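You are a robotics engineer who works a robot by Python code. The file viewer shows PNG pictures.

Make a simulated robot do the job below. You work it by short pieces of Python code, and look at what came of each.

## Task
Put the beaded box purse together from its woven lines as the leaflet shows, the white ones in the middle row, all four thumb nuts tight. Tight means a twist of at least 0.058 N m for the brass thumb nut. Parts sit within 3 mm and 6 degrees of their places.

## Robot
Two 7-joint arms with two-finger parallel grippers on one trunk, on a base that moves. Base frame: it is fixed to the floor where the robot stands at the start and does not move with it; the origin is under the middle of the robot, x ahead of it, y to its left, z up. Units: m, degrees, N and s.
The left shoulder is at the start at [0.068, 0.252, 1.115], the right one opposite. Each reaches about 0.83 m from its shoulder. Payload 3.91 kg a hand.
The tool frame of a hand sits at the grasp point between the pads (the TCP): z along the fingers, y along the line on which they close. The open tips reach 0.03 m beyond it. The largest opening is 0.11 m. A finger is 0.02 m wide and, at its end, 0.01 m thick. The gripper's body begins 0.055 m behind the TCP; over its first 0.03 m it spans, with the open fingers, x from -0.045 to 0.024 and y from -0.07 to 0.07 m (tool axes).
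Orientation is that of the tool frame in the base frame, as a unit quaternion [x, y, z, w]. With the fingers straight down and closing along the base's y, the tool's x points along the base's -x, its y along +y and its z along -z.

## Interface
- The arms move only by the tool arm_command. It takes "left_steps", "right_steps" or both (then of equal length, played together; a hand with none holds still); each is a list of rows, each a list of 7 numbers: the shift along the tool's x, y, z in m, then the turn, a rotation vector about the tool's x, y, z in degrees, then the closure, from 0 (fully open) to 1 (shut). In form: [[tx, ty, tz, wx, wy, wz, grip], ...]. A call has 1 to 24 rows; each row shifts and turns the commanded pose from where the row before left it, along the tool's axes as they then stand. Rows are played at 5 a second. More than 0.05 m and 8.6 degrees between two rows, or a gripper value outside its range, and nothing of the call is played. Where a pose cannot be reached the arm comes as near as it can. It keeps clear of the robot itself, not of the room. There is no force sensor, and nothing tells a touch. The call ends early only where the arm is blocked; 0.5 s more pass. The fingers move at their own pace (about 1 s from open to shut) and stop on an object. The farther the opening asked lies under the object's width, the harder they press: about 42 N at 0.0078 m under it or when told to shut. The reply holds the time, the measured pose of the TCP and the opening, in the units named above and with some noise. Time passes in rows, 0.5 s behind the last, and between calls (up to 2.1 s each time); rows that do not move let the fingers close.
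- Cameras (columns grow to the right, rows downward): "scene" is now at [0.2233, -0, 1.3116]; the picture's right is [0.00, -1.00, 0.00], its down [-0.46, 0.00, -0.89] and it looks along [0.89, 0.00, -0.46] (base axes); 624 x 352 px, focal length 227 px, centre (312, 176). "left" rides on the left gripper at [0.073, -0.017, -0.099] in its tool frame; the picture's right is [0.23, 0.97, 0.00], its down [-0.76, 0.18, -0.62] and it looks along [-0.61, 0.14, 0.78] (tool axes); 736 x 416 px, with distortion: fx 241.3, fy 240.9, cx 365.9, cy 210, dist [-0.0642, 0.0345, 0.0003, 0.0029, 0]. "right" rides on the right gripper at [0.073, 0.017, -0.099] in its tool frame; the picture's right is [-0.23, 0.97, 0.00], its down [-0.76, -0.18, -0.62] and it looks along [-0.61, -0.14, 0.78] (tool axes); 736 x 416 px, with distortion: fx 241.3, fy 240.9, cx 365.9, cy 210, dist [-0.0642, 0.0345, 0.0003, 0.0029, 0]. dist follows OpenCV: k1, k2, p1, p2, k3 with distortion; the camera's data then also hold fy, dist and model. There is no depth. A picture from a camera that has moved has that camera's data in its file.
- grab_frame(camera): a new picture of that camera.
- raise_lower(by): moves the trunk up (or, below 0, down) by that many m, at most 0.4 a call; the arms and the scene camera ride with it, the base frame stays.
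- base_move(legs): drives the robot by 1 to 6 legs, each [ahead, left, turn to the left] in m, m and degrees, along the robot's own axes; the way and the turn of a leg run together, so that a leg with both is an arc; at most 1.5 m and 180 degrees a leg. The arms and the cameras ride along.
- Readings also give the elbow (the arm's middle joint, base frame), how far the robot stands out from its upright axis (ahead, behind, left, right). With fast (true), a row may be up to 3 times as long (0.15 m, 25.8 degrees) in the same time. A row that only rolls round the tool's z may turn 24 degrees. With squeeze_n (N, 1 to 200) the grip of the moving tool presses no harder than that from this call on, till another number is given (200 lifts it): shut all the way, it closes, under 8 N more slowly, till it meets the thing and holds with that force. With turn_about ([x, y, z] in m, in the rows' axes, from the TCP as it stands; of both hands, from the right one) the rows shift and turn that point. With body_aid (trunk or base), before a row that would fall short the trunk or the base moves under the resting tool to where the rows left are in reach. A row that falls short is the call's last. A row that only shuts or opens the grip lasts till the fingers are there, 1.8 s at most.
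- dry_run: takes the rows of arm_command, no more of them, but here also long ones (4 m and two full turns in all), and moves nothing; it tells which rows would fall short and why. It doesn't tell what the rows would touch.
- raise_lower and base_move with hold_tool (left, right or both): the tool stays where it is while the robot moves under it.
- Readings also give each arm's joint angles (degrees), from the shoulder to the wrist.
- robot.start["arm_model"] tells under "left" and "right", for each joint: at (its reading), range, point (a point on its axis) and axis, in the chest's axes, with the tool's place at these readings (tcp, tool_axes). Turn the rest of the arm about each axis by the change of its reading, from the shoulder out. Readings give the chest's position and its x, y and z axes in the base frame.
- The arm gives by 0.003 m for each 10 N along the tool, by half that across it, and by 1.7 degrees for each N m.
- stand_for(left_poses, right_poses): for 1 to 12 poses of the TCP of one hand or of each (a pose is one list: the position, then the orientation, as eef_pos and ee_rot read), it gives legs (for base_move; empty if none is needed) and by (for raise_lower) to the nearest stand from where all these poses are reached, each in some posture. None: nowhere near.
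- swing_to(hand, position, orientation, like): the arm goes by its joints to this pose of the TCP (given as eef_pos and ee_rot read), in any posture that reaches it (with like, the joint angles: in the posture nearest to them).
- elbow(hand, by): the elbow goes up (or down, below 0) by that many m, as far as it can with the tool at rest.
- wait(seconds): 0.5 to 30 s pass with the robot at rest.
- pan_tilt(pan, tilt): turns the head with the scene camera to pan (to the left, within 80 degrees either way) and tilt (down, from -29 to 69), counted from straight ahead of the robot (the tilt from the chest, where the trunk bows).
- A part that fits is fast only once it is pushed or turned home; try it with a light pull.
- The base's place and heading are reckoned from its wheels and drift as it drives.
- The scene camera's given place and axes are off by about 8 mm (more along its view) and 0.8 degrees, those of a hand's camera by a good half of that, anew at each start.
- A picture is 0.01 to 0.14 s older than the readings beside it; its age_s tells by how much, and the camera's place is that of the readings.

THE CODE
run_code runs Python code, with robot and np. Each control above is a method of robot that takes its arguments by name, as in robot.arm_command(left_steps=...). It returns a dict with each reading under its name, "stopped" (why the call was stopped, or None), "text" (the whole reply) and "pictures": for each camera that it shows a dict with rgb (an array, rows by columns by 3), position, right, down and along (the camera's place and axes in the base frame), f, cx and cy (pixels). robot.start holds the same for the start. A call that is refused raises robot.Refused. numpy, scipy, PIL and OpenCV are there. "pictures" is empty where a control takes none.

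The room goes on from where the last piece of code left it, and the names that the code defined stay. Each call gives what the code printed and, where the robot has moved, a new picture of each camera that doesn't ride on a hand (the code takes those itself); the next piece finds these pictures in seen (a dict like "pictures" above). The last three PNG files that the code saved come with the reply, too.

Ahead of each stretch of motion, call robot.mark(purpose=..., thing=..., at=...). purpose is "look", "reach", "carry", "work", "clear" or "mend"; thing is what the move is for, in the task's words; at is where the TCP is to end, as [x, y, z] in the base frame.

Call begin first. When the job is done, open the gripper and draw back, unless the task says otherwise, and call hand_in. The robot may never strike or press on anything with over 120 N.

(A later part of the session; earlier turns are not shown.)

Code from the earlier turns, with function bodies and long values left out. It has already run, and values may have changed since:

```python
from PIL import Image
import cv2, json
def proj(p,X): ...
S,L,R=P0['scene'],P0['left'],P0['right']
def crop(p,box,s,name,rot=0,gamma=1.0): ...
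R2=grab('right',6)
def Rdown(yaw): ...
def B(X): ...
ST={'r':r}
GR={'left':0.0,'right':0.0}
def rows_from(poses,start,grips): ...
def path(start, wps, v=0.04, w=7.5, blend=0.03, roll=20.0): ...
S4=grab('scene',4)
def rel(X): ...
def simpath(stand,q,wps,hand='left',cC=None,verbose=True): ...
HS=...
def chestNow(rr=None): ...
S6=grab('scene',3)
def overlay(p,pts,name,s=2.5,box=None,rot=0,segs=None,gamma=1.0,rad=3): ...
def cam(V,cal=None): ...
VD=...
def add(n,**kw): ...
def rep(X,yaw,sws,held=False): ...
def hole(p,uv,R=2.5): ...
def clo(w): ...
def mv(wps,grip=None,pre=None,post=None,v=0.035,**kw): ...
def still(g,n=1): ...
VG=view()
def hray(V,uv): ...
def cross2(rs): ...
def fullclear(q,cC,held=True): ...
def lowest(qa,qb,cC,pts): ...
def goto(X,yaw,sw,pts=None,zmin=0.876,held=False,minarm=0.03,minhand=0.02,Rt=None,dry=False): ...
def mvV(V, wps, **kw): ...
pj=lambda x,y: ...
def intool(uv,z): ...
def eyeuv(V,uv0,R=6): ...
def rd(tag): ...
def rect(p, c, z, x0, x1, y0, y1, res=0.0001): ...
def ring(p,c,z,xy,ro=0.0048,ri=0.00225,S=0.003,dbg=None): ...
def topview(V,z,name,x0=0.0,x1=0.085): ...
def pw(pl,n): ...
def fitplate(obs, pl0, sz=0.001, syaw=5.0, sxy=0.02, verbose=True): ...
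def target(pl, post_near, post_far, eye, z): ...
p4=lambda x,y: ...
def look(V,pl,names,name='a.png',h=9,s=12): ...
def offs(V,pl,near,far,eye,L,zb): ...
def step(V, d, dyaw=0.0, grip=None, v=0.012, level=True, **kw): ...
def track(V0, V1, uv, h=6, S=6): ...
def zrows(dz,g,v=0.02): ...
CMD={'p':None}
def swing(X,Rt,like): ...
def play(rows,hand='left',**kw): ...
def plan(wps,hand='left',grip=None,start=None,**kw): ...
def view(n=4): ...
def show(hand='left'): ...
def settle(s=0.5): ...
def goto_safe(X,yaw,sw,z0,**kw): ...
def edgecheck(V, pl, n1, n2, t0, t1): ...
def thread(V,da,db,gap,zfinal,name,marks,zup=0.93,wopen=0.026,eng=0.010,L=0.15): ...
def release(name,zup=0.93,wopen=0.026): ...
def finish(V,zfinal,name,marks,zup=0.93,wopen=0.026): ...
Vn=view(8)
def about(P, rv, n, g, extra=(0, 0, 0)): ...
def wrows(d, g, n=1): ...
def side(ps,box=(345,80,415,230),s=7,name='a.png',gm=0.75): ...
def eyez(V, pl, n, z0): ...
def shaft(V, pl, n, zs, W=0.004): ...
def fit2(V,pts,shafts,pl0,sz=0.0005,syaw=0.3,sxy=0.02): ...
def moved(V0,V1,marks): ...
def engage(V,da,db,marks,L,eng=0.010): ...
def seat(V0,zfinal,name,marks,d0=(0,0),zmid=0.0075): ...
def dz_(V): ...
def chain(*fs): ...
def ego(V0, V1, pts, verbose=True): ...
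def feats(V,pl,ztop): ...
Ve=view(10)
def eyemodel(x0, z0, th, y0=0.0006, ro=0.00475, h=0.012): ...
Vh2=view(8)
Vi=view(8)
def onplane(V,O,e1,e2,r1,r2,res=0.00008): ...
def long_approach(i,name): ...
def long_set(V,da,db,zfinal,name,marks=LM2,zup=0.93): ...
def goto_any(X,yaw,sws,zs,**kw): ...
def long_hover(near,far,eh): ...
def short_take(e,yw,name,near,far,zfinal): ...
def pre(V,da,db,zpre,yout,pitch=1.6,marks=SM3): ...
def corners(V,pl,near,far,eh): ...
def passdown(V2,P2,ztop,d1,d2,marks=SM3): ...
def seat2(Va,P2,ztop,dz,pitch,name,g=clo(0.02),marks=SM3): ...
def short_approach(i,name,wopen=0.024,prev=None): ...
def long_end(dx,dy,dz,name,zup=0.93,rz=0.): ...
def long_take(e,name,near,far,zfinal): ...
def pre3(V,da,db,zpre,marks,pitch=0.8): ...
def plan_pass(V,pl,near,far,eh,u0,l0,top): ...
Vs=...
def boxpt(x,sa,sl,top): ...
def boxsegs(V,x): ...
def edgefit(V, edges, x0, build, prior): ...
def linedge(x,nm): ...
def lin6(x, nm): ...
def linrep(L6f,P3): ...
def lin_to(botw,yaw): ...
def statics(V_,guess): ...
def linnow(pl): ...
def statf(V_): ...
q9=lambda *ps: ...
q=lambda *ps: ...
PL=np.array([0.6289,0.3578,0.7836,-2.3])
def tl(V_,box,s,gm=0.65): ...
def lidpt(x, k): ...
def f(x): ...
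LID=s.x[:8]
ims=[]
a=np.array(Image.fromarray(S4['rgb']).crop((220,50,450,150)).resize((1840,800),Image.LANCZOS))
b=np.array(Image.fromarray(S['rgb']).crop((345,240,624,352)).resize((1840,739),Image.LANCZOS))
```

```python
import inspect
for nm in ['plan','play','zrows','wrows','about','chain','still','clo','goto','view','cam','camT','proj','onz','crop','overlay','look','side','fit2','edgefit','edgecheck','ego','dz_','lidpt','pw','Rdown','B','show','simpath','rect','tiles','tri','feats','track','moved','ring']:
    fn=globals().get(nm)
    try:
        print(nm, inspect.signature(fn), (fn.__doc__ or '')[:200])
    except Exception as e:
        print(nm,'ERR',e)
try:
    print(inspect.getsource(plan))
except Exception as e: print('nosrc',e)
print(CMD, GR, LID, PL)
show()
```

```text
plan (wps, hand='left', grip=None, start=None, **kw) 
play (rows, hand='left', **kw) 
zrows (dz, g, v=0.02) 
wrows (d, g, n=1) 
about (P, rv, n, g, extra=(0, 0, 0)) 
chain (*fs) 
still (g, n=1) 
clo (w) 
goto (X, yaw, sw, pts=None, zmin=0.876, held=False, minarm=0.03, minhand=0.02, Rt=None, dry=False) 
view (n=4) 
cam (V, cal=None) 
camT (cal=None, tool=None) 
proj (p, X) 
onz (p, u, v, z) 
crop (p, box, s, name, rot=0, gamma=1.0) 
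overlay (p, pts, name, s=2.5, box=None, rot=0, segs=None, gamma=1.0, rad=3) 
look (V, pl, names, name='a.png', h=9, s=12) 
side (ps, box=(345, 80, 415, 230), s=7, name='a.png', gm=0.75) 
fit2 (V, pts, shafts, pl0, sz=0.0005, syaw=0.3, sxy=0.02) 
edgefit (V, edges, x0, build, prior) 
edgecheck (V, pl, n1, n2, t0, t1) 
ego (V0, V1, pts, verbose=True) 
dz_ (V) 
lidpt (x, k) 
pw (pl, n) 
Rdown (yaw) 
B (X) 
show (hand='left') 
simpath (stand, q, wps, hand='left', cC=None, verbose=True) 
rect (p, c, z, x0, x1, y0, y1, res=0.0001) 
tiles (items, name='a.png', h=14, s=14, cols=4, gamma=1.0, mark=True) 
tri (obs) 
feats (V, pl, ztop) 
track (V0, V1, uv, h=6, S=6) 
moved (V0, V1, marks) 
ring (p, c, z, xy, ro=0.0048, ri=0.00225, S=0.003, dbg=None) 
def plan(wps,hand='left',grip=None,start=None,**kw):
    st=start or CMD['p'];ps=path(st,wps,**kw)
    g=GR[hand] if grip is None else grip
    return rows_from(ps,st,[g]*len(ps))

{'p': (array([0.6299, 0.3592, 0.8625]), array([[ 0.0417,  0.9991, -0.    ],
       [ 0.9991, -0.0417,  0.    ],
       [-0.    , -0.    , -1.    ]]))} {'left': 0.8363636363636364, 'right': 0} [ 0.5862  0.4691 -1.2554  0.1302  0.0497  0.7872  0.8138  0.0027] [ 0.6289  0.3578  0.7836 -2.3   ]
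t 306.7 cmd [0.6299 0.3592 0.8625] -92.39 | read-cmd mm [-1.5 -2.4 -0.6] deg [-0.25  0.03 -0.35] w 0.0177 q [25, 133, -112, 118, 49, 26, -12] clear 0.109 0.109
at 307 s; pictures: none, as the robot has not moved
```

```python
V0=view()
for k,v in list(globals().items()):
    if isinstance(v,dict) and 'rgb' in v and 'tool' in v:
        c=cam(v);K=lidpt(LID,'knob');d=K-c['position']
        if d@c['along']>0.02:
            uv=proj(c,K)[0]
            if 0<uv[0]<736 and 0<uv[1]<416: print(k,uv.round(),round(np.linalg.norm(d),3),v['tool'][0].round(3),round(np.degrees(np.arctan2(-v['tool'][1][1,0],-v['tool'][1][0,0])),0))
crop(V0,(0,0,736,416),2,'a.png')
```

```text
L3 [540.  20.] 0.459 [0.721 0.267 1.111] -0.0
VB [541. 275.] 0.688 [ 0.855 -0.006  1.05 ] 60.0
V_ [ 28. 177.] 0.236 [0.616 0.28  0.832] 178.0
VC [363. 264.] 0.5 [0.829 0.278 1.031] 130.0
VD [268. 178.] 0.311 [0.68  0.37  0.961] -180.0
VG [329.  75.] 0.207 [0.623 0.428 0.916] -92.0
VH [528. 232.] 0.421 [0.799 0.279 0.967] 70.0
Vg [178. 160.] 0.301 [0.622 0.284 0.925] 170.0
p_ [295. 230.] 0.157 [0.62  0.43  0.826] 178.0
Vn [ 28. 177.] 0.236 [0.616 0.28  0.832] 178.0
Vd [296. 226.] 0.16 [0.62 0.43 0.83] 178.0
Ve [295. 230.] 0.157 [0.62  0.43  0.826] 178.0
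Vf [294. 233.] 0.158 [0.621 0.43  0.826] 178.0
Vg2 [296. 233.] 0.158 [0.62  0.431 0.828] 177.0
Vh2 [293. 240.] 0.152 [0.62  0.431 0.821] 177.0
Vi [295. 235.] 0.156 [0.62  0.431 0.826] 177.0
Vs [104. 155.] 0.257 [0.616 0.281 0.87 ] 177.0
at 307 s; pictures: a.png
```

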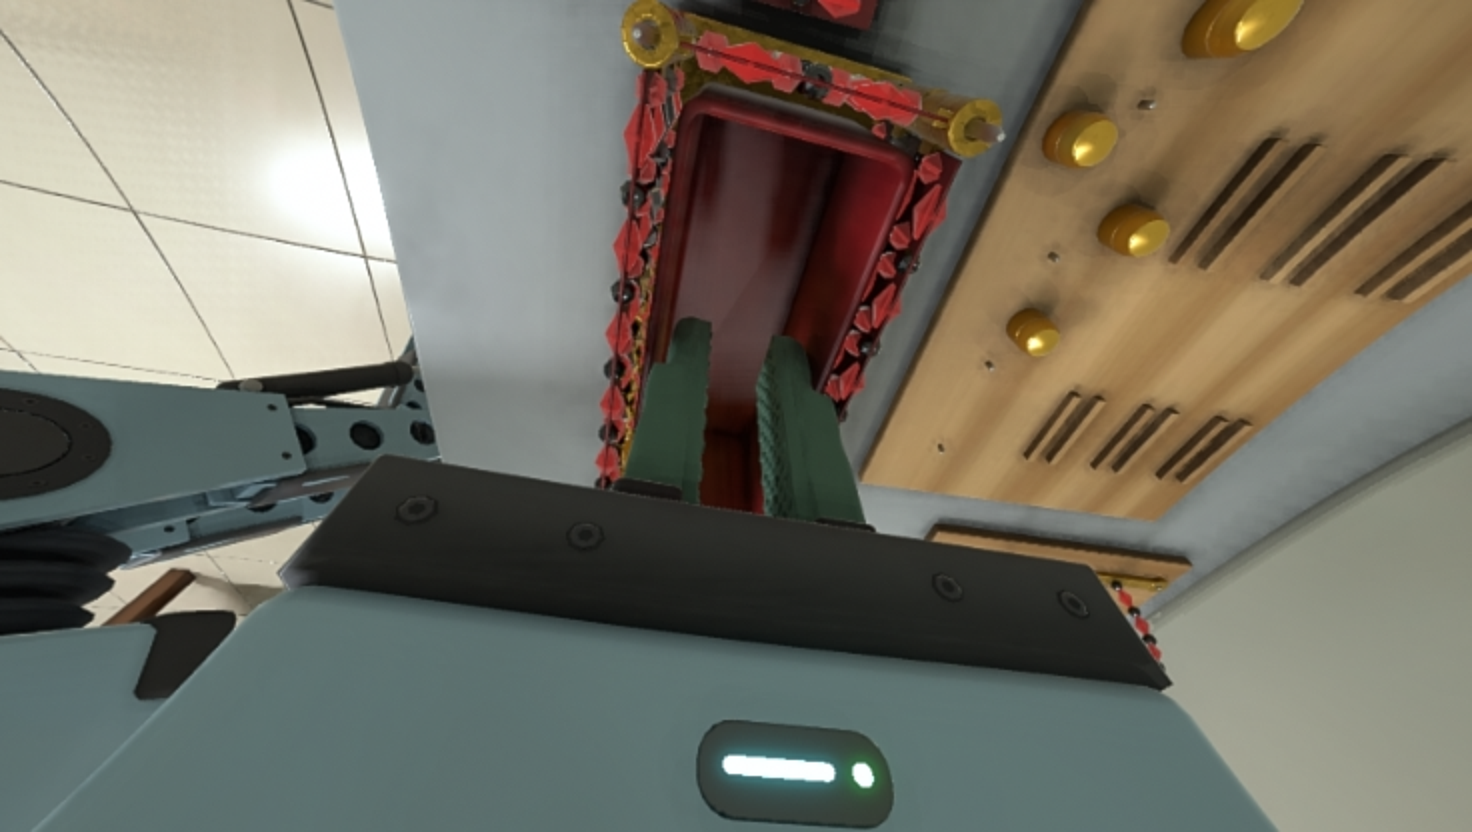

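```python
def lidsegs(V,x):
    c=cam(V);P=[lidpt(x,k) for k in [(-1,-1),(1,-1),(1,1),(-1,1),(-1,-1)]]
    return [proj(c,np.linspace(P[i],P[i+1],12)) for i in range(4)]
overlay(VG,[proj(cam(VG),lidpt(LID,'knob'))[0]],'a.png',s=4,box=(200,0,520,220),segs=lidsegs(VG,LID))
overlay(Vi,[proj(cam(Vi),lidpt(LID,'knob'))[0]],'b.png',s=4,box=(130,100,450,330),segs=lidsegs(Vi,LID))
overlay(VD,[proj(cam(VD),lidpt(LID,'knob'))[0]],'c.png',s=6,box=(200,100,400,240),segs=lidsegs(VD,LID))
```

```text
at 307 s; pictures: a.png, b.png, c.png
```

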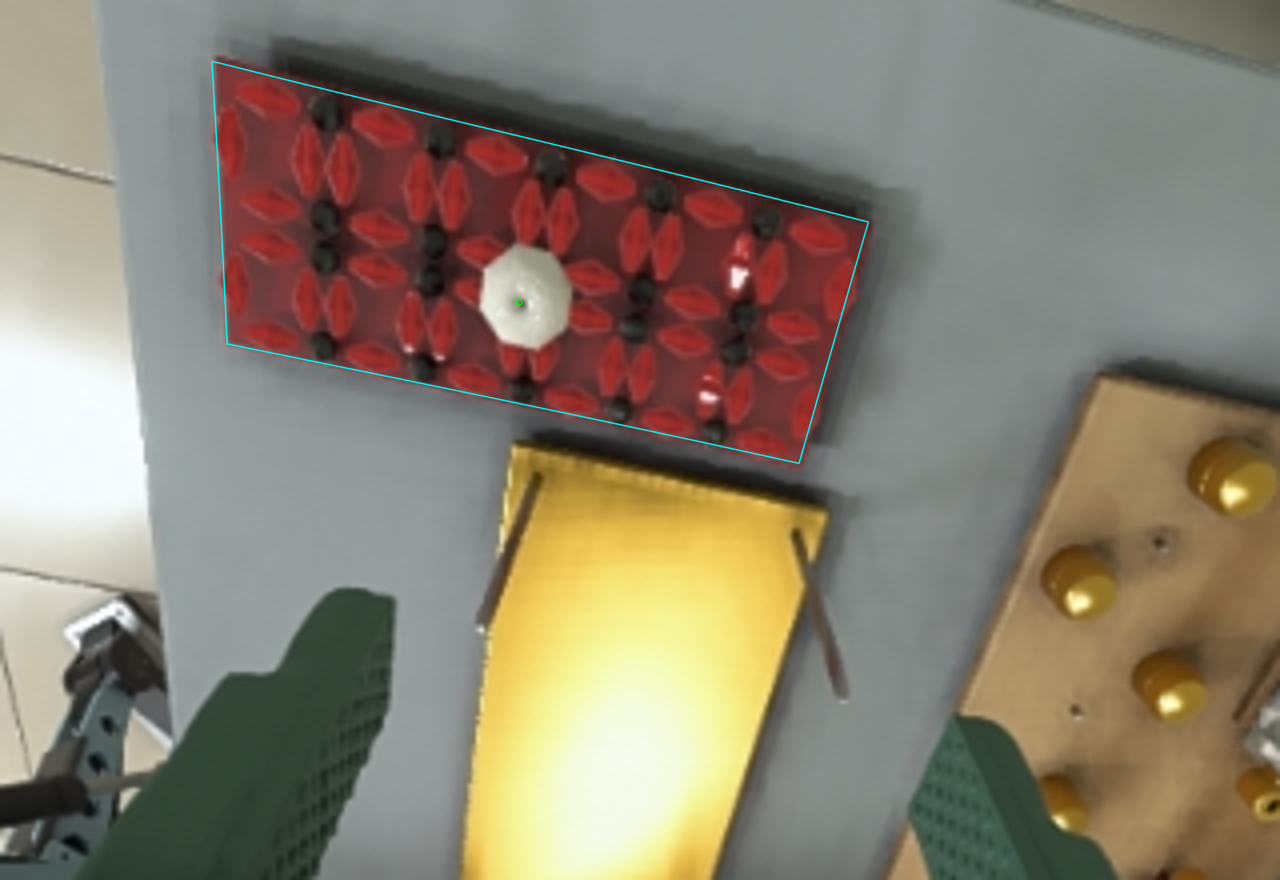

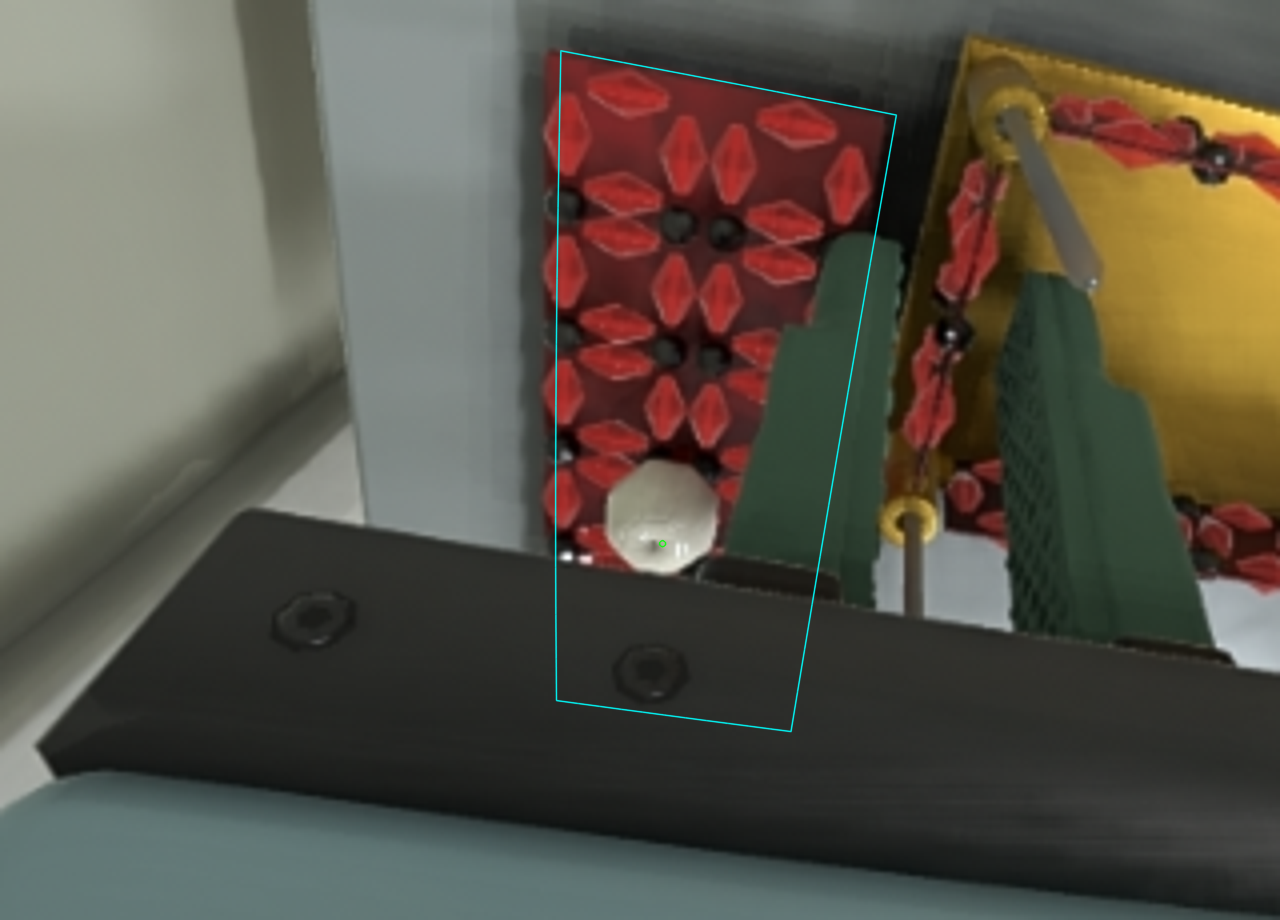

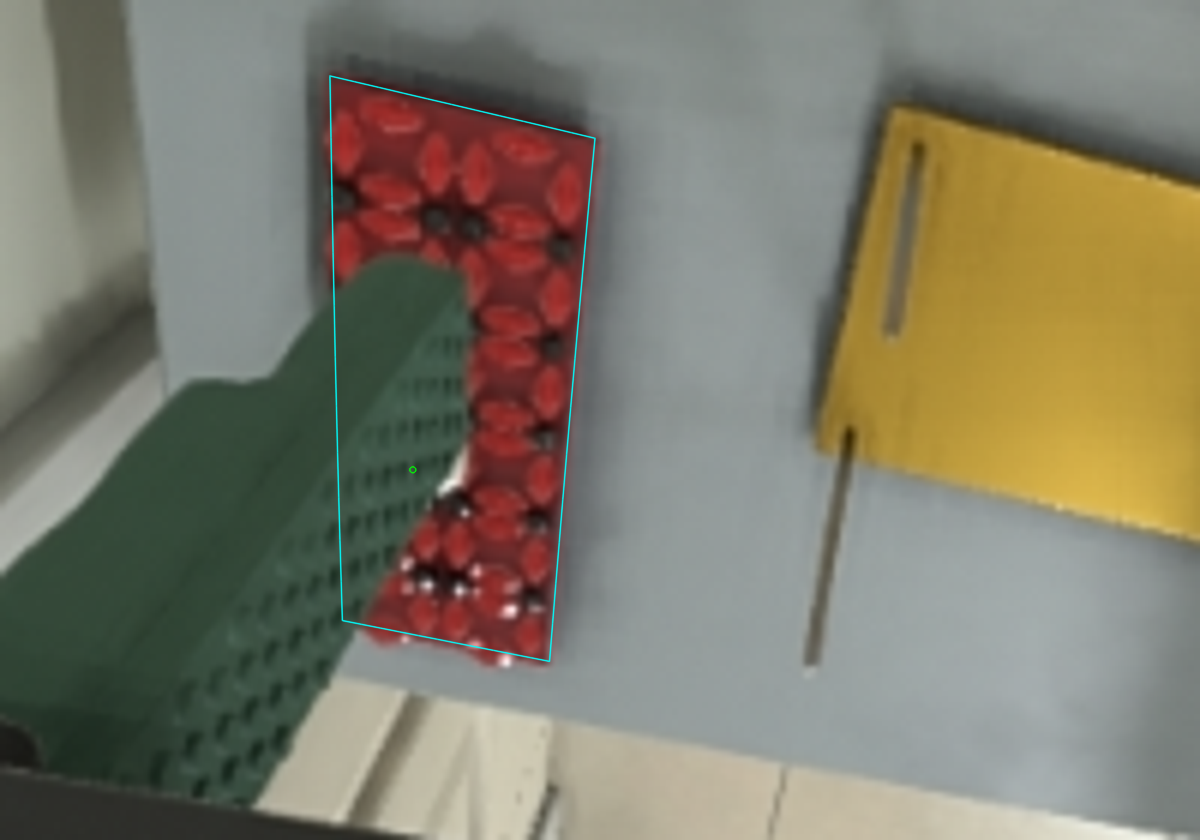

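```python
ims=[]
for k in ['P1','S','R','S2','R2','L2','L3','S3','S4','R5','S5','S6','L6','S7','L7','VA']:
    im=cv2.resize(globals()[k]['rgb'],(400,226));cv2.putText(im,k,(5,20),0,0.7,(255,0,0),2);ims.append(im)
Image.fromarray(np.vstack([np.hstack(ims[i:i+4]) for i in range(0,16,4)])).save('a.png')
```

```text
at 307 s; pictures: a.png
```

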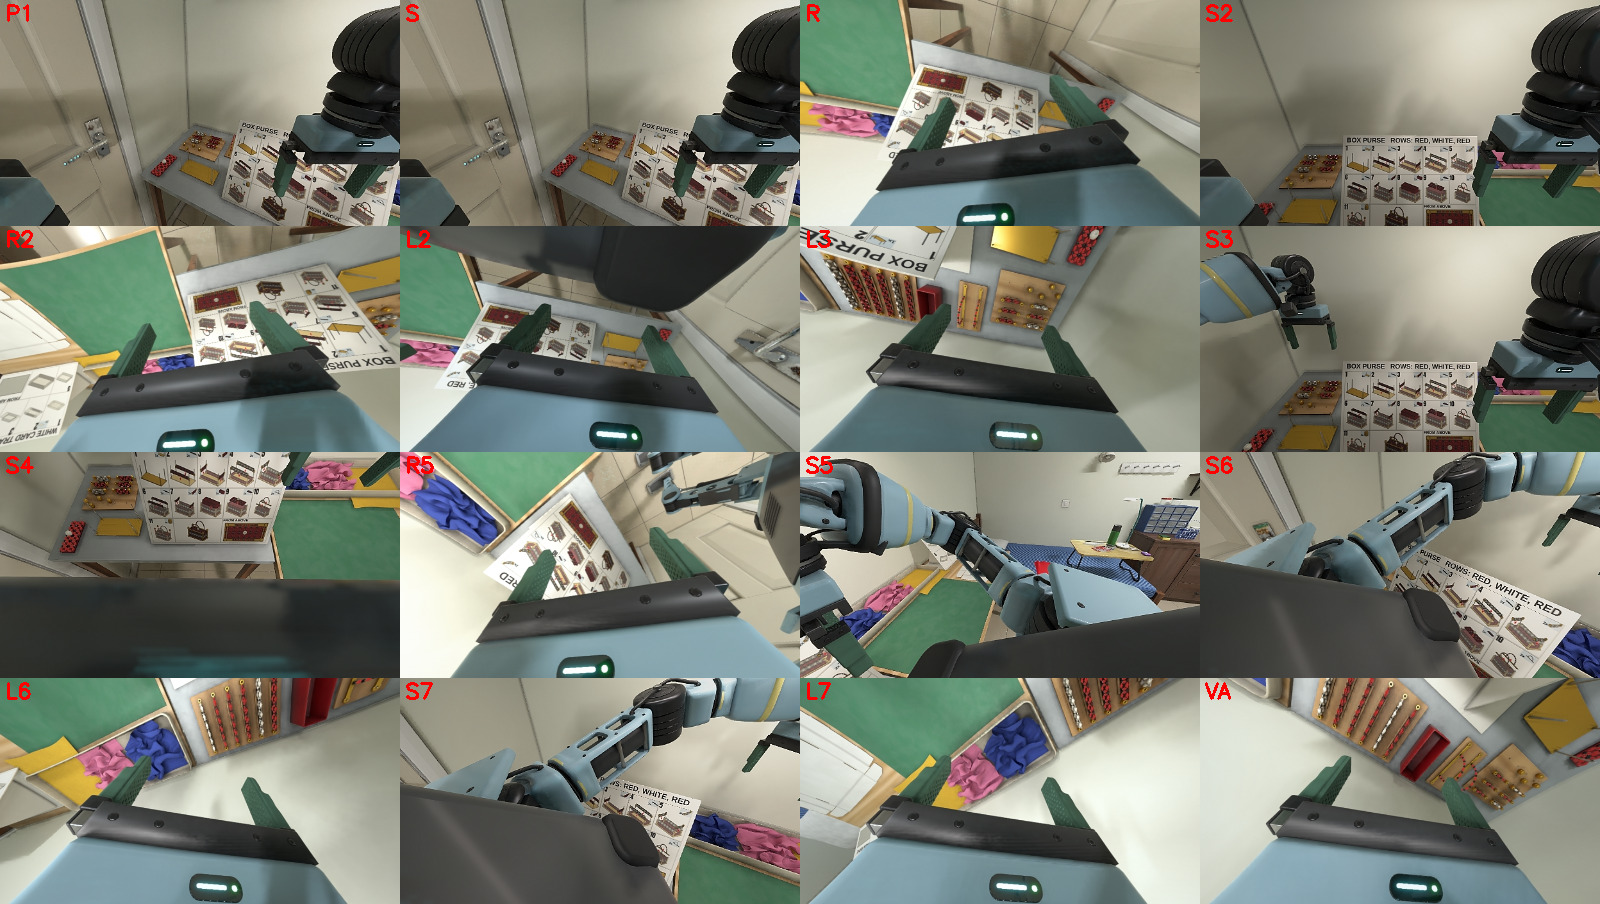

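```python
crop(S4,(220,0,450,150),7,'a.png')
crop(R2,(330,50,660,290),5,'b.png',rot=180)
crop(S6,(300,140,624,352),5,'c.png')
```

```text
at 307 s; pictures: a.png, b.png, c.png
```

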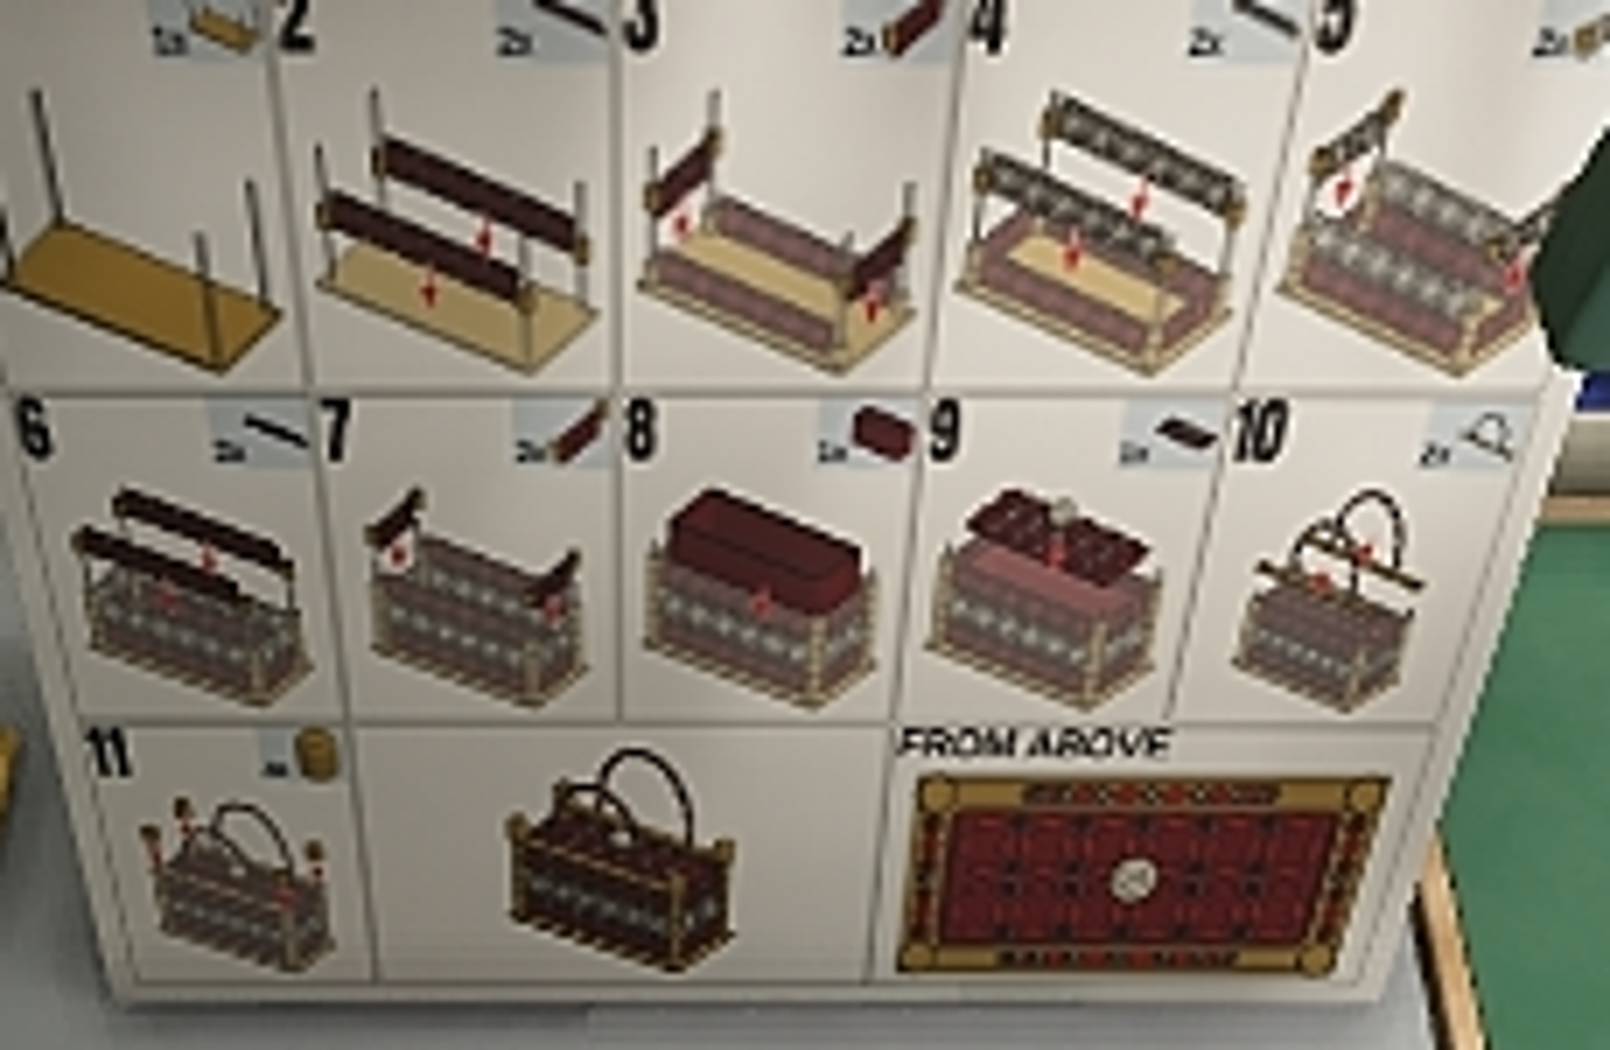

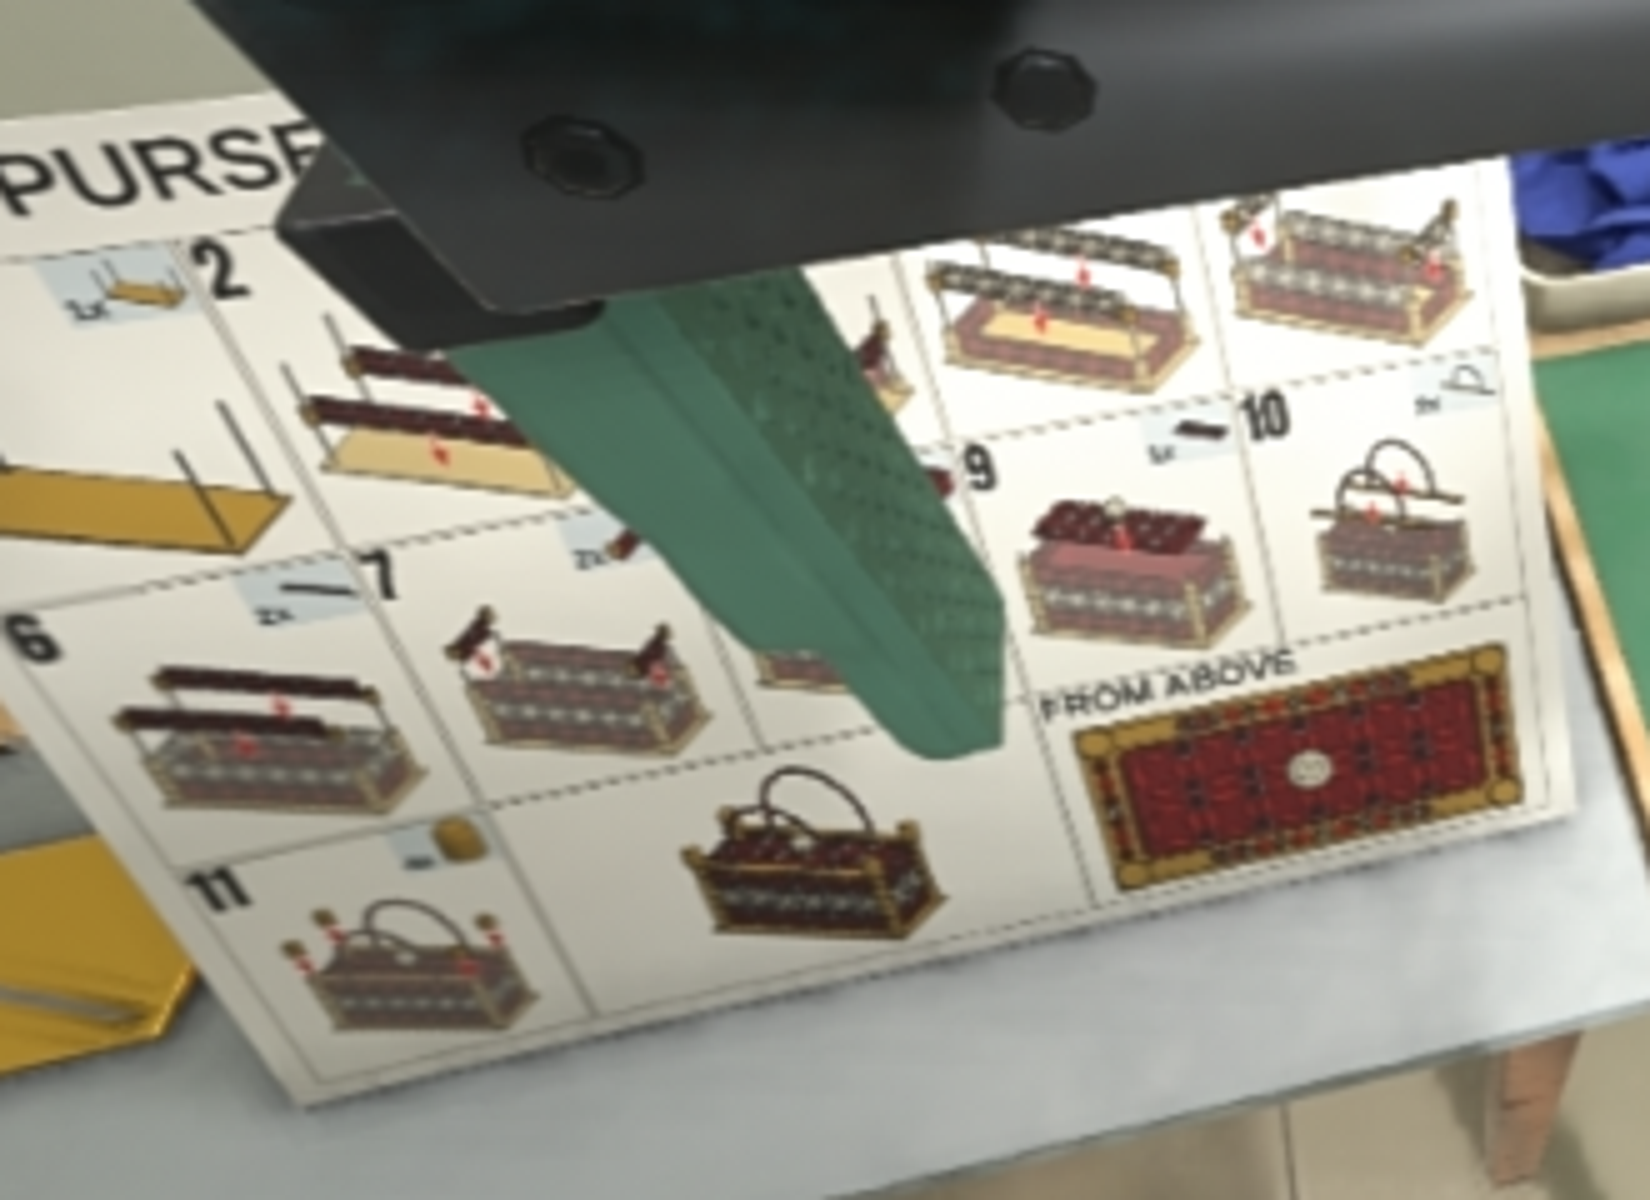

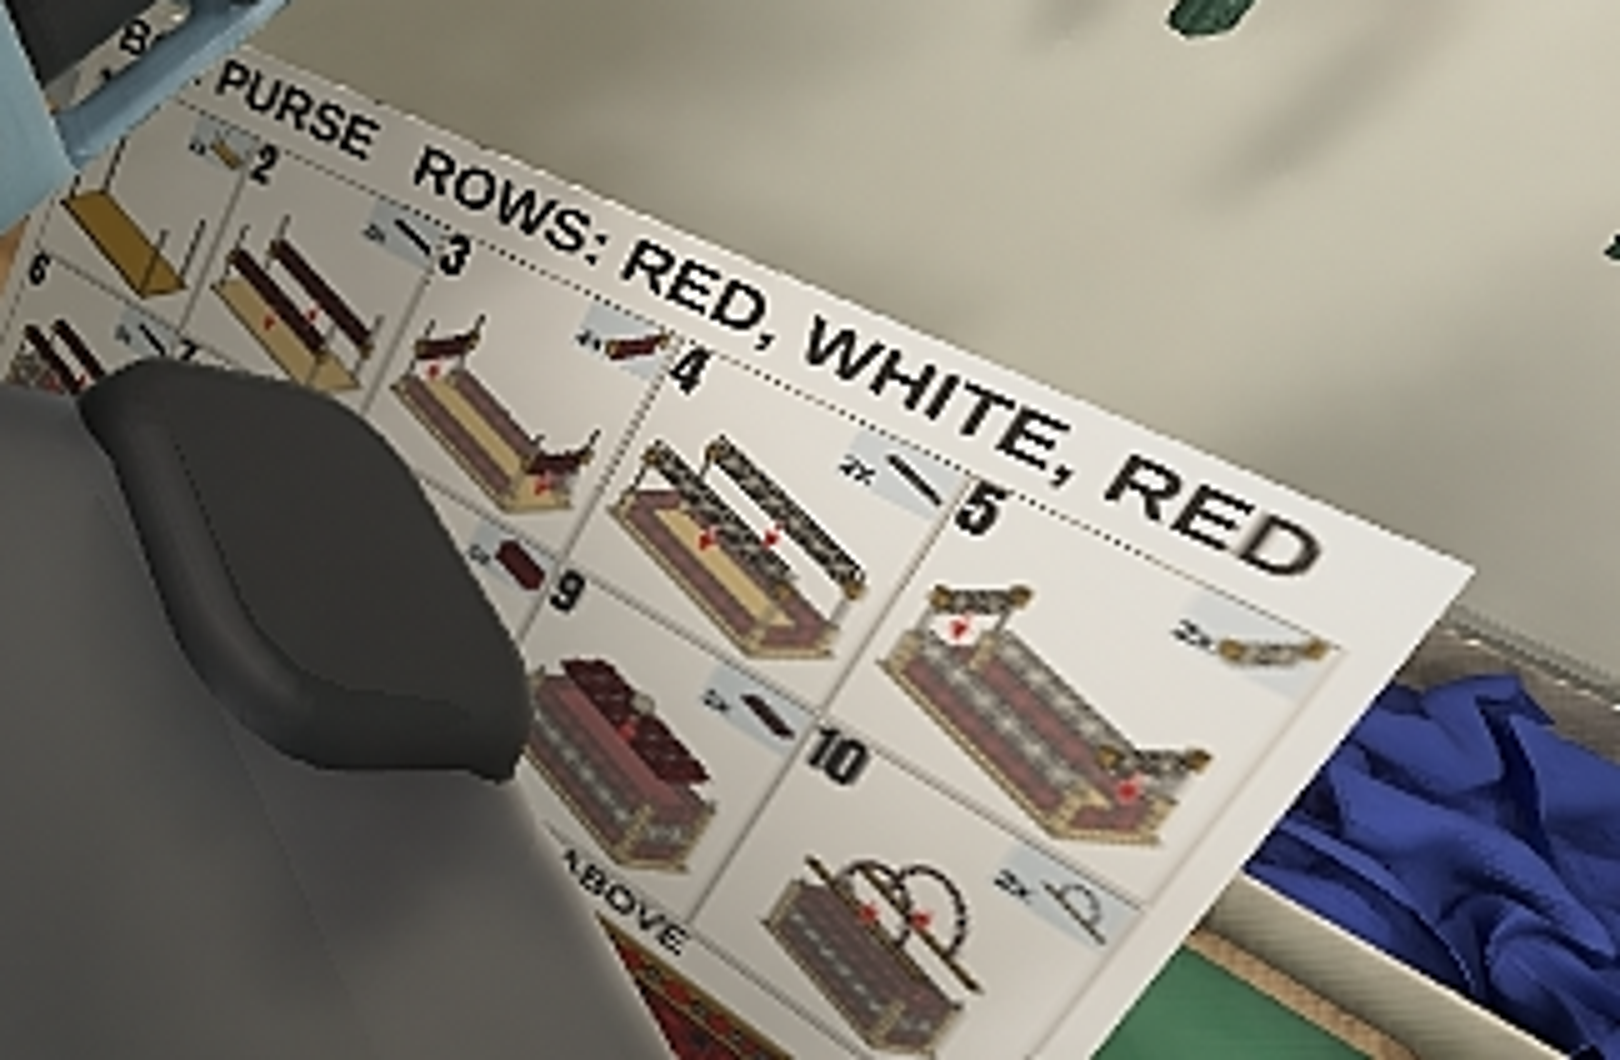

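```python
ims=[]
for Vx in (VG,Vi,Ve,Vh2):
    im,xs,ys=rect(Vx,cam(Vx),0.806,0.5862-0.016,0.5862+0.016,0.4695-0.016,0.4695+0.016,res=0.00008)
    f=im.astype(float);f=np.clip((f-90)*2.0,0,255).astype(np.uint8)
    ims.append(np.vstack([im,f]))
Image.fromarray(np.hstack(ims)).save('a.png')
side([Vs],box=(60,110,160,200),s=10,name='b.png',gm=1)
side([Vn],box=(0,120,100,230),s=9,name='c.png',gm=1)
```

```text
at 307 s; pictures: a.png, b.png, c.png
```

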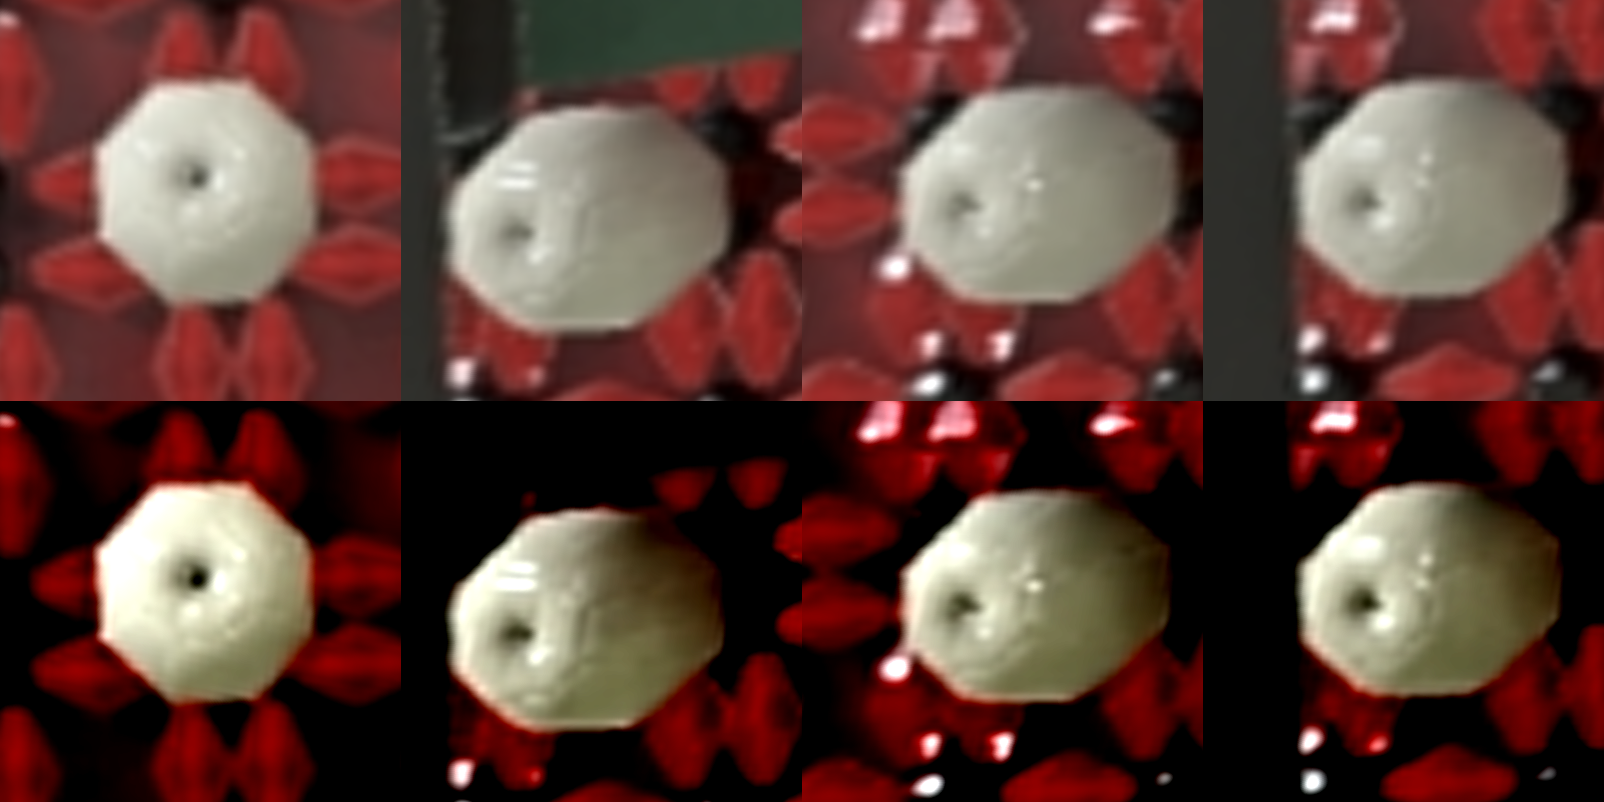

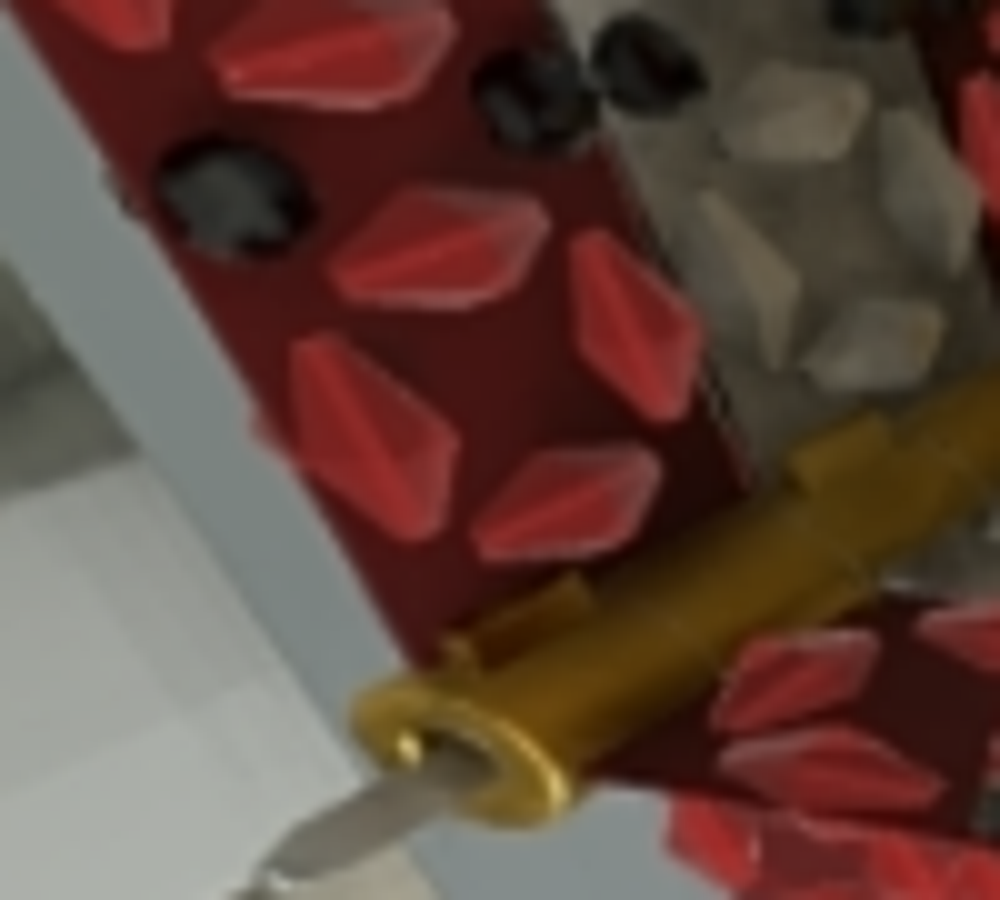

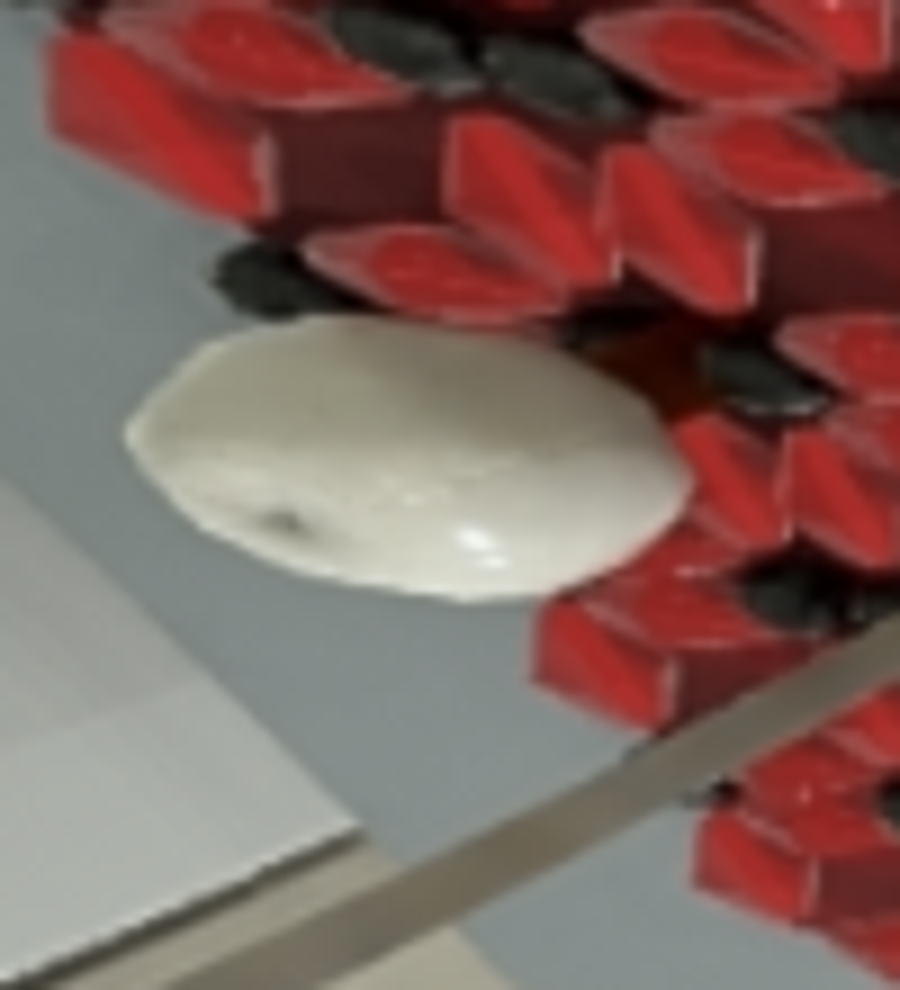

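```python
print(HS)
q0=np.array(ST['r']['left_joint angles']);cC=chestNow()
K=np.array([0.5862,0.4705])
for yw,yw2 in ((268.7,177.7),(223.7,312.7),(223.7,132.7),(178.7,267.7)):
    print('yaw',yw)
    w,l_,q=simpath(None,q0,[('up',[0.6299,0.3592,0.915],267.6),('over',[K[0],K[1],0.91],yw),('down',[K[0],K[1],0.8265],yw)],cC=cC)
    print(fullclear(q,cC,False)[:2])
    w,l_,q=simpath(None,q,[('up',[K[0],K[1],0.925],yw),('over',[0.629,0.358,0.925],yw2),('down',[0.629,0.358,0.893],yw2)],cC=cC)
    print(fullclear(q,cC,False)[:2])
```

```text
[[ 0.     0.     0.015  0.02 ]
 [-0.01   0.025 -0.075  0.04 ]
 [-0.01  -0.025 -0.075  0.04 ]
 [ 0.075 -0.017 -0.11   0.03 ]
 [ 0.     0.    -0.19   0.06 ]
 [ 0.08   0.     0.025  0.012]
 [-0.08   0.     0.025  0.012]]
yaw 268.7
   up cl 0.113 lim 8 sw 114 [19, 139, -112, 119, 45, 34, -9] [0.63 0.17 1.35]
   over cl 0.054 lim 9 sw 120 [33, 128, -134, 100, 44, 45, -14] [0.62 0.24 1.3 ]
   down cl 0.054 lim 9 sw 118 [44, 120, -138, 97, 50, 37, -18] [0.62 0.27 1.25]
(np.float64(0.0544844555967357), np.float64(-0.003885615792952629))
   up cl 0.054 lim 9 sw 120 [32, 130, -134, 100, 43, 47, -14] [0.62 0.23 1.31]
   over cl 0.060 lim 1 sw 96 [36, 146, -113, 119, 12, 28, -71] [0.56 0.2  1.37]
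   down cl 0.137 lim 2 sw 95 [38, 142, -113, 119, 13, 23, -71] [0.57 0.22 1.35]
(np.float64(0.13733973400774588), np.float64(0.11956737628570613))
yaw 223.7
   up cl 0.113 lim 8 sw 114 [19, 139, -112, 119, 45, 34, -9] [0.63 0.17 1.35]
   over cl 0.054 lim 8 sw 107 [43, 135, -133, 100, 28, 39, -47] [0.58 0.26 1.32]
   down cl 0.054 lim 8 sw 105 [55, 127, -139, 97, 31, 30, -50] [0.58 0.29 1.27]
(np.float64(0.05448445559618125), np.float64(0.007377093142112462))
   up cl 0.054 lim 9 sw 107 [41, 136, -133, 100, 27, 41, -47] [0.58 0.25 1.33]
   over cl 0.060 lim 10 sw 125 [7, 137, -111, 119, 56, 43, 27] [0.66 0.14 1.33]
   down cl 0.106 lim 11 sw 122 [10, 134, -110, 119, 60, 38, 25] [0.67 0.16 1.32]
(np.float64(0.10608899403787514), np.float64(0.11995369780750409))
yaw 223.7
   up cl 0.113 lim 8 sw 114 [19, 139, -112, 119, 45, 34, -9] [0.63 0.17 1.35]
   over cl 0.054 lim 8 sw 107 [43, 135, -133, 100, 28, 39, -47] [0.58 0.26 1.32]
   down cl 0.054 lim 8 sw 105 [55, 127, -139, 97, 31, 30, -50] [0.58 0.29 1.27]
(np.float64(0.05448445559618125), np.float64(0.007377093142112462))
   up cl 0.054 lim 9 sw 107 [41, 136, -133, 100, 27, 41, -47] [0.58 0.25 1.33]
   over cl 0.060 lim -2 sw 87 [44, 149, -112, 119, -7, 27, -98] [0.53 0.23 1.37]
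   down cl 0.142 lim -1 sw 87 [46, 145, -114, 119, -7, 23, -98] [0.54 0.24 1.35]
(np.float64(0.14205850248105212), np.float64(0.10687616328503274))
yaw 178.7
   up cl 0.113 lim 8 sw 114 [19, 139, -112, 119, 45, 34, -9] [0.63 0.17 1.35]
   over cl 0.054 lim 6 sw 95 [52, 141, -131, 100, 8, 36, -78] [0.53 0.27 1.33]
   down cl 0.054 lim 7 sw 94 [63, 132, -138, 97, 9, 27, -78] [0.54 0.31 1.28]
(np.float64(0.05448445559597031), np.float64(0.03626270083413589))
   up cl 0.054 lim 5 sw 95 [50, 142, -130, 100, 8, 38, -77] [0.53 0.26 1.34]
   over cl 0.060 lim 5 sw 115 [17, 140, -112, 119, 45, 36, -9] [0.63 0.16 1.35]
   down cl 0.119 lim 8 sw 113 [21, 136, -112, 119, 48, 31, -11] [0.63 0.18 1.34]
(np.float64(0.11936772603799573), np.float64(0.10837185233786009))
at 307 s; pictures: none, as the robot has not moved
```

```python
c0=CMD['p'][0].copy();K=np.array([0.5855,0.4705])
g0=GR['left'];g1=clo(0.028)
r1=plan([(c0+[0,0,0.036],Rdown(267.6))],grip=g0,v=0.02)
ps=path(CMD['p'],[(c0+[0,0,0.030],Rdown(267.6)),(c0+[-0.004,0.010,0.051],Rdown(255)),([K[0]+0.006,K[1]-0.015,0.9135],Rdown(190)),([K[0],K[1],0.903],Rdown(178.7))],v=0.025,w=8.2,blend=0.012)
gs=[g0 if X[2]<0.897 and X[1]<0.37 else g1 for X,_ in ps]
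rows=rows_from(ps,CMD['p'],gs)+still(g1)
for (X,Rr),g in zip(ps,gs): print(X.round(4),round(np.degrees(np.arctan2(-Rr[1,0],-Rr[0,0]))%360),round(g,2))
d=robot.dry_run(left_steps=rows);print(d['text'][:400])
```

```text
[0.6299 0.3592 0.8762] 268 0.84
[0.6288 0.3618 0.8979] 264 0.75
[0.6261 0.3686 0.9108] 256 0.75
[0.6221 0.3786 0.9135] 248 0.75
[0.6178 0.3895 0.9135] 240 0.75
[0.6135 0.4003 0.9135] 232 0.75
[0.6091 0.4112 0.9135] 223 0.75
[0.6048 0.4221 0.9135] 215 0.75
[0.6005 0.433  0.9135] 207 0.75
[0.5961 0.4438 0.9135] 199 0.75
[0.5918 0.4547 0.9129] 191 0.75
[0.5875 0.4656 0.9064] 182 0.75
[0.5855 0.4705 0.903 ] 179 0.75
every row is in reach
at 307 s; pictures: scene
```

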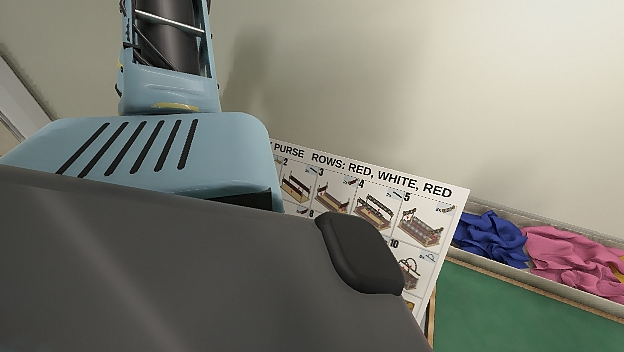

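```python
gs=[g0]*3+[g1]*(len(ps)-3)
rows=rows_from(ps,CMD['p'],gs)+still(g1)
robot.mark(purpose="reach",thing="lid, by its knob",at=list(B([K[0],K[1],0.8265])))
play(rows,squeeze_n=200);show()
W1=view(6)
overlay(W1,[proj(cam(W1),lidpt(LID,'knob'))[0]]+[proj(cam(W1),pw(PL,n))[0] for n in ['pFL','pBL','cBL','pBR','pFR']],'a.png',s=3.5,box=(200,20,640,290),segs=lidsegs(W1,LID))
```

```text
t 309.7 cmd [0.5855 0.4705 0.903 ] 178.70 | read-cmd mm [-0.7 -1.9  1.8] deg [-0.22 -0.05 -0.05] w 0.0284 q [53, 140, -131, 100, 8, 36, -78] clear 0.056 0.038
at 310 s; pictures: scene, a.png
```

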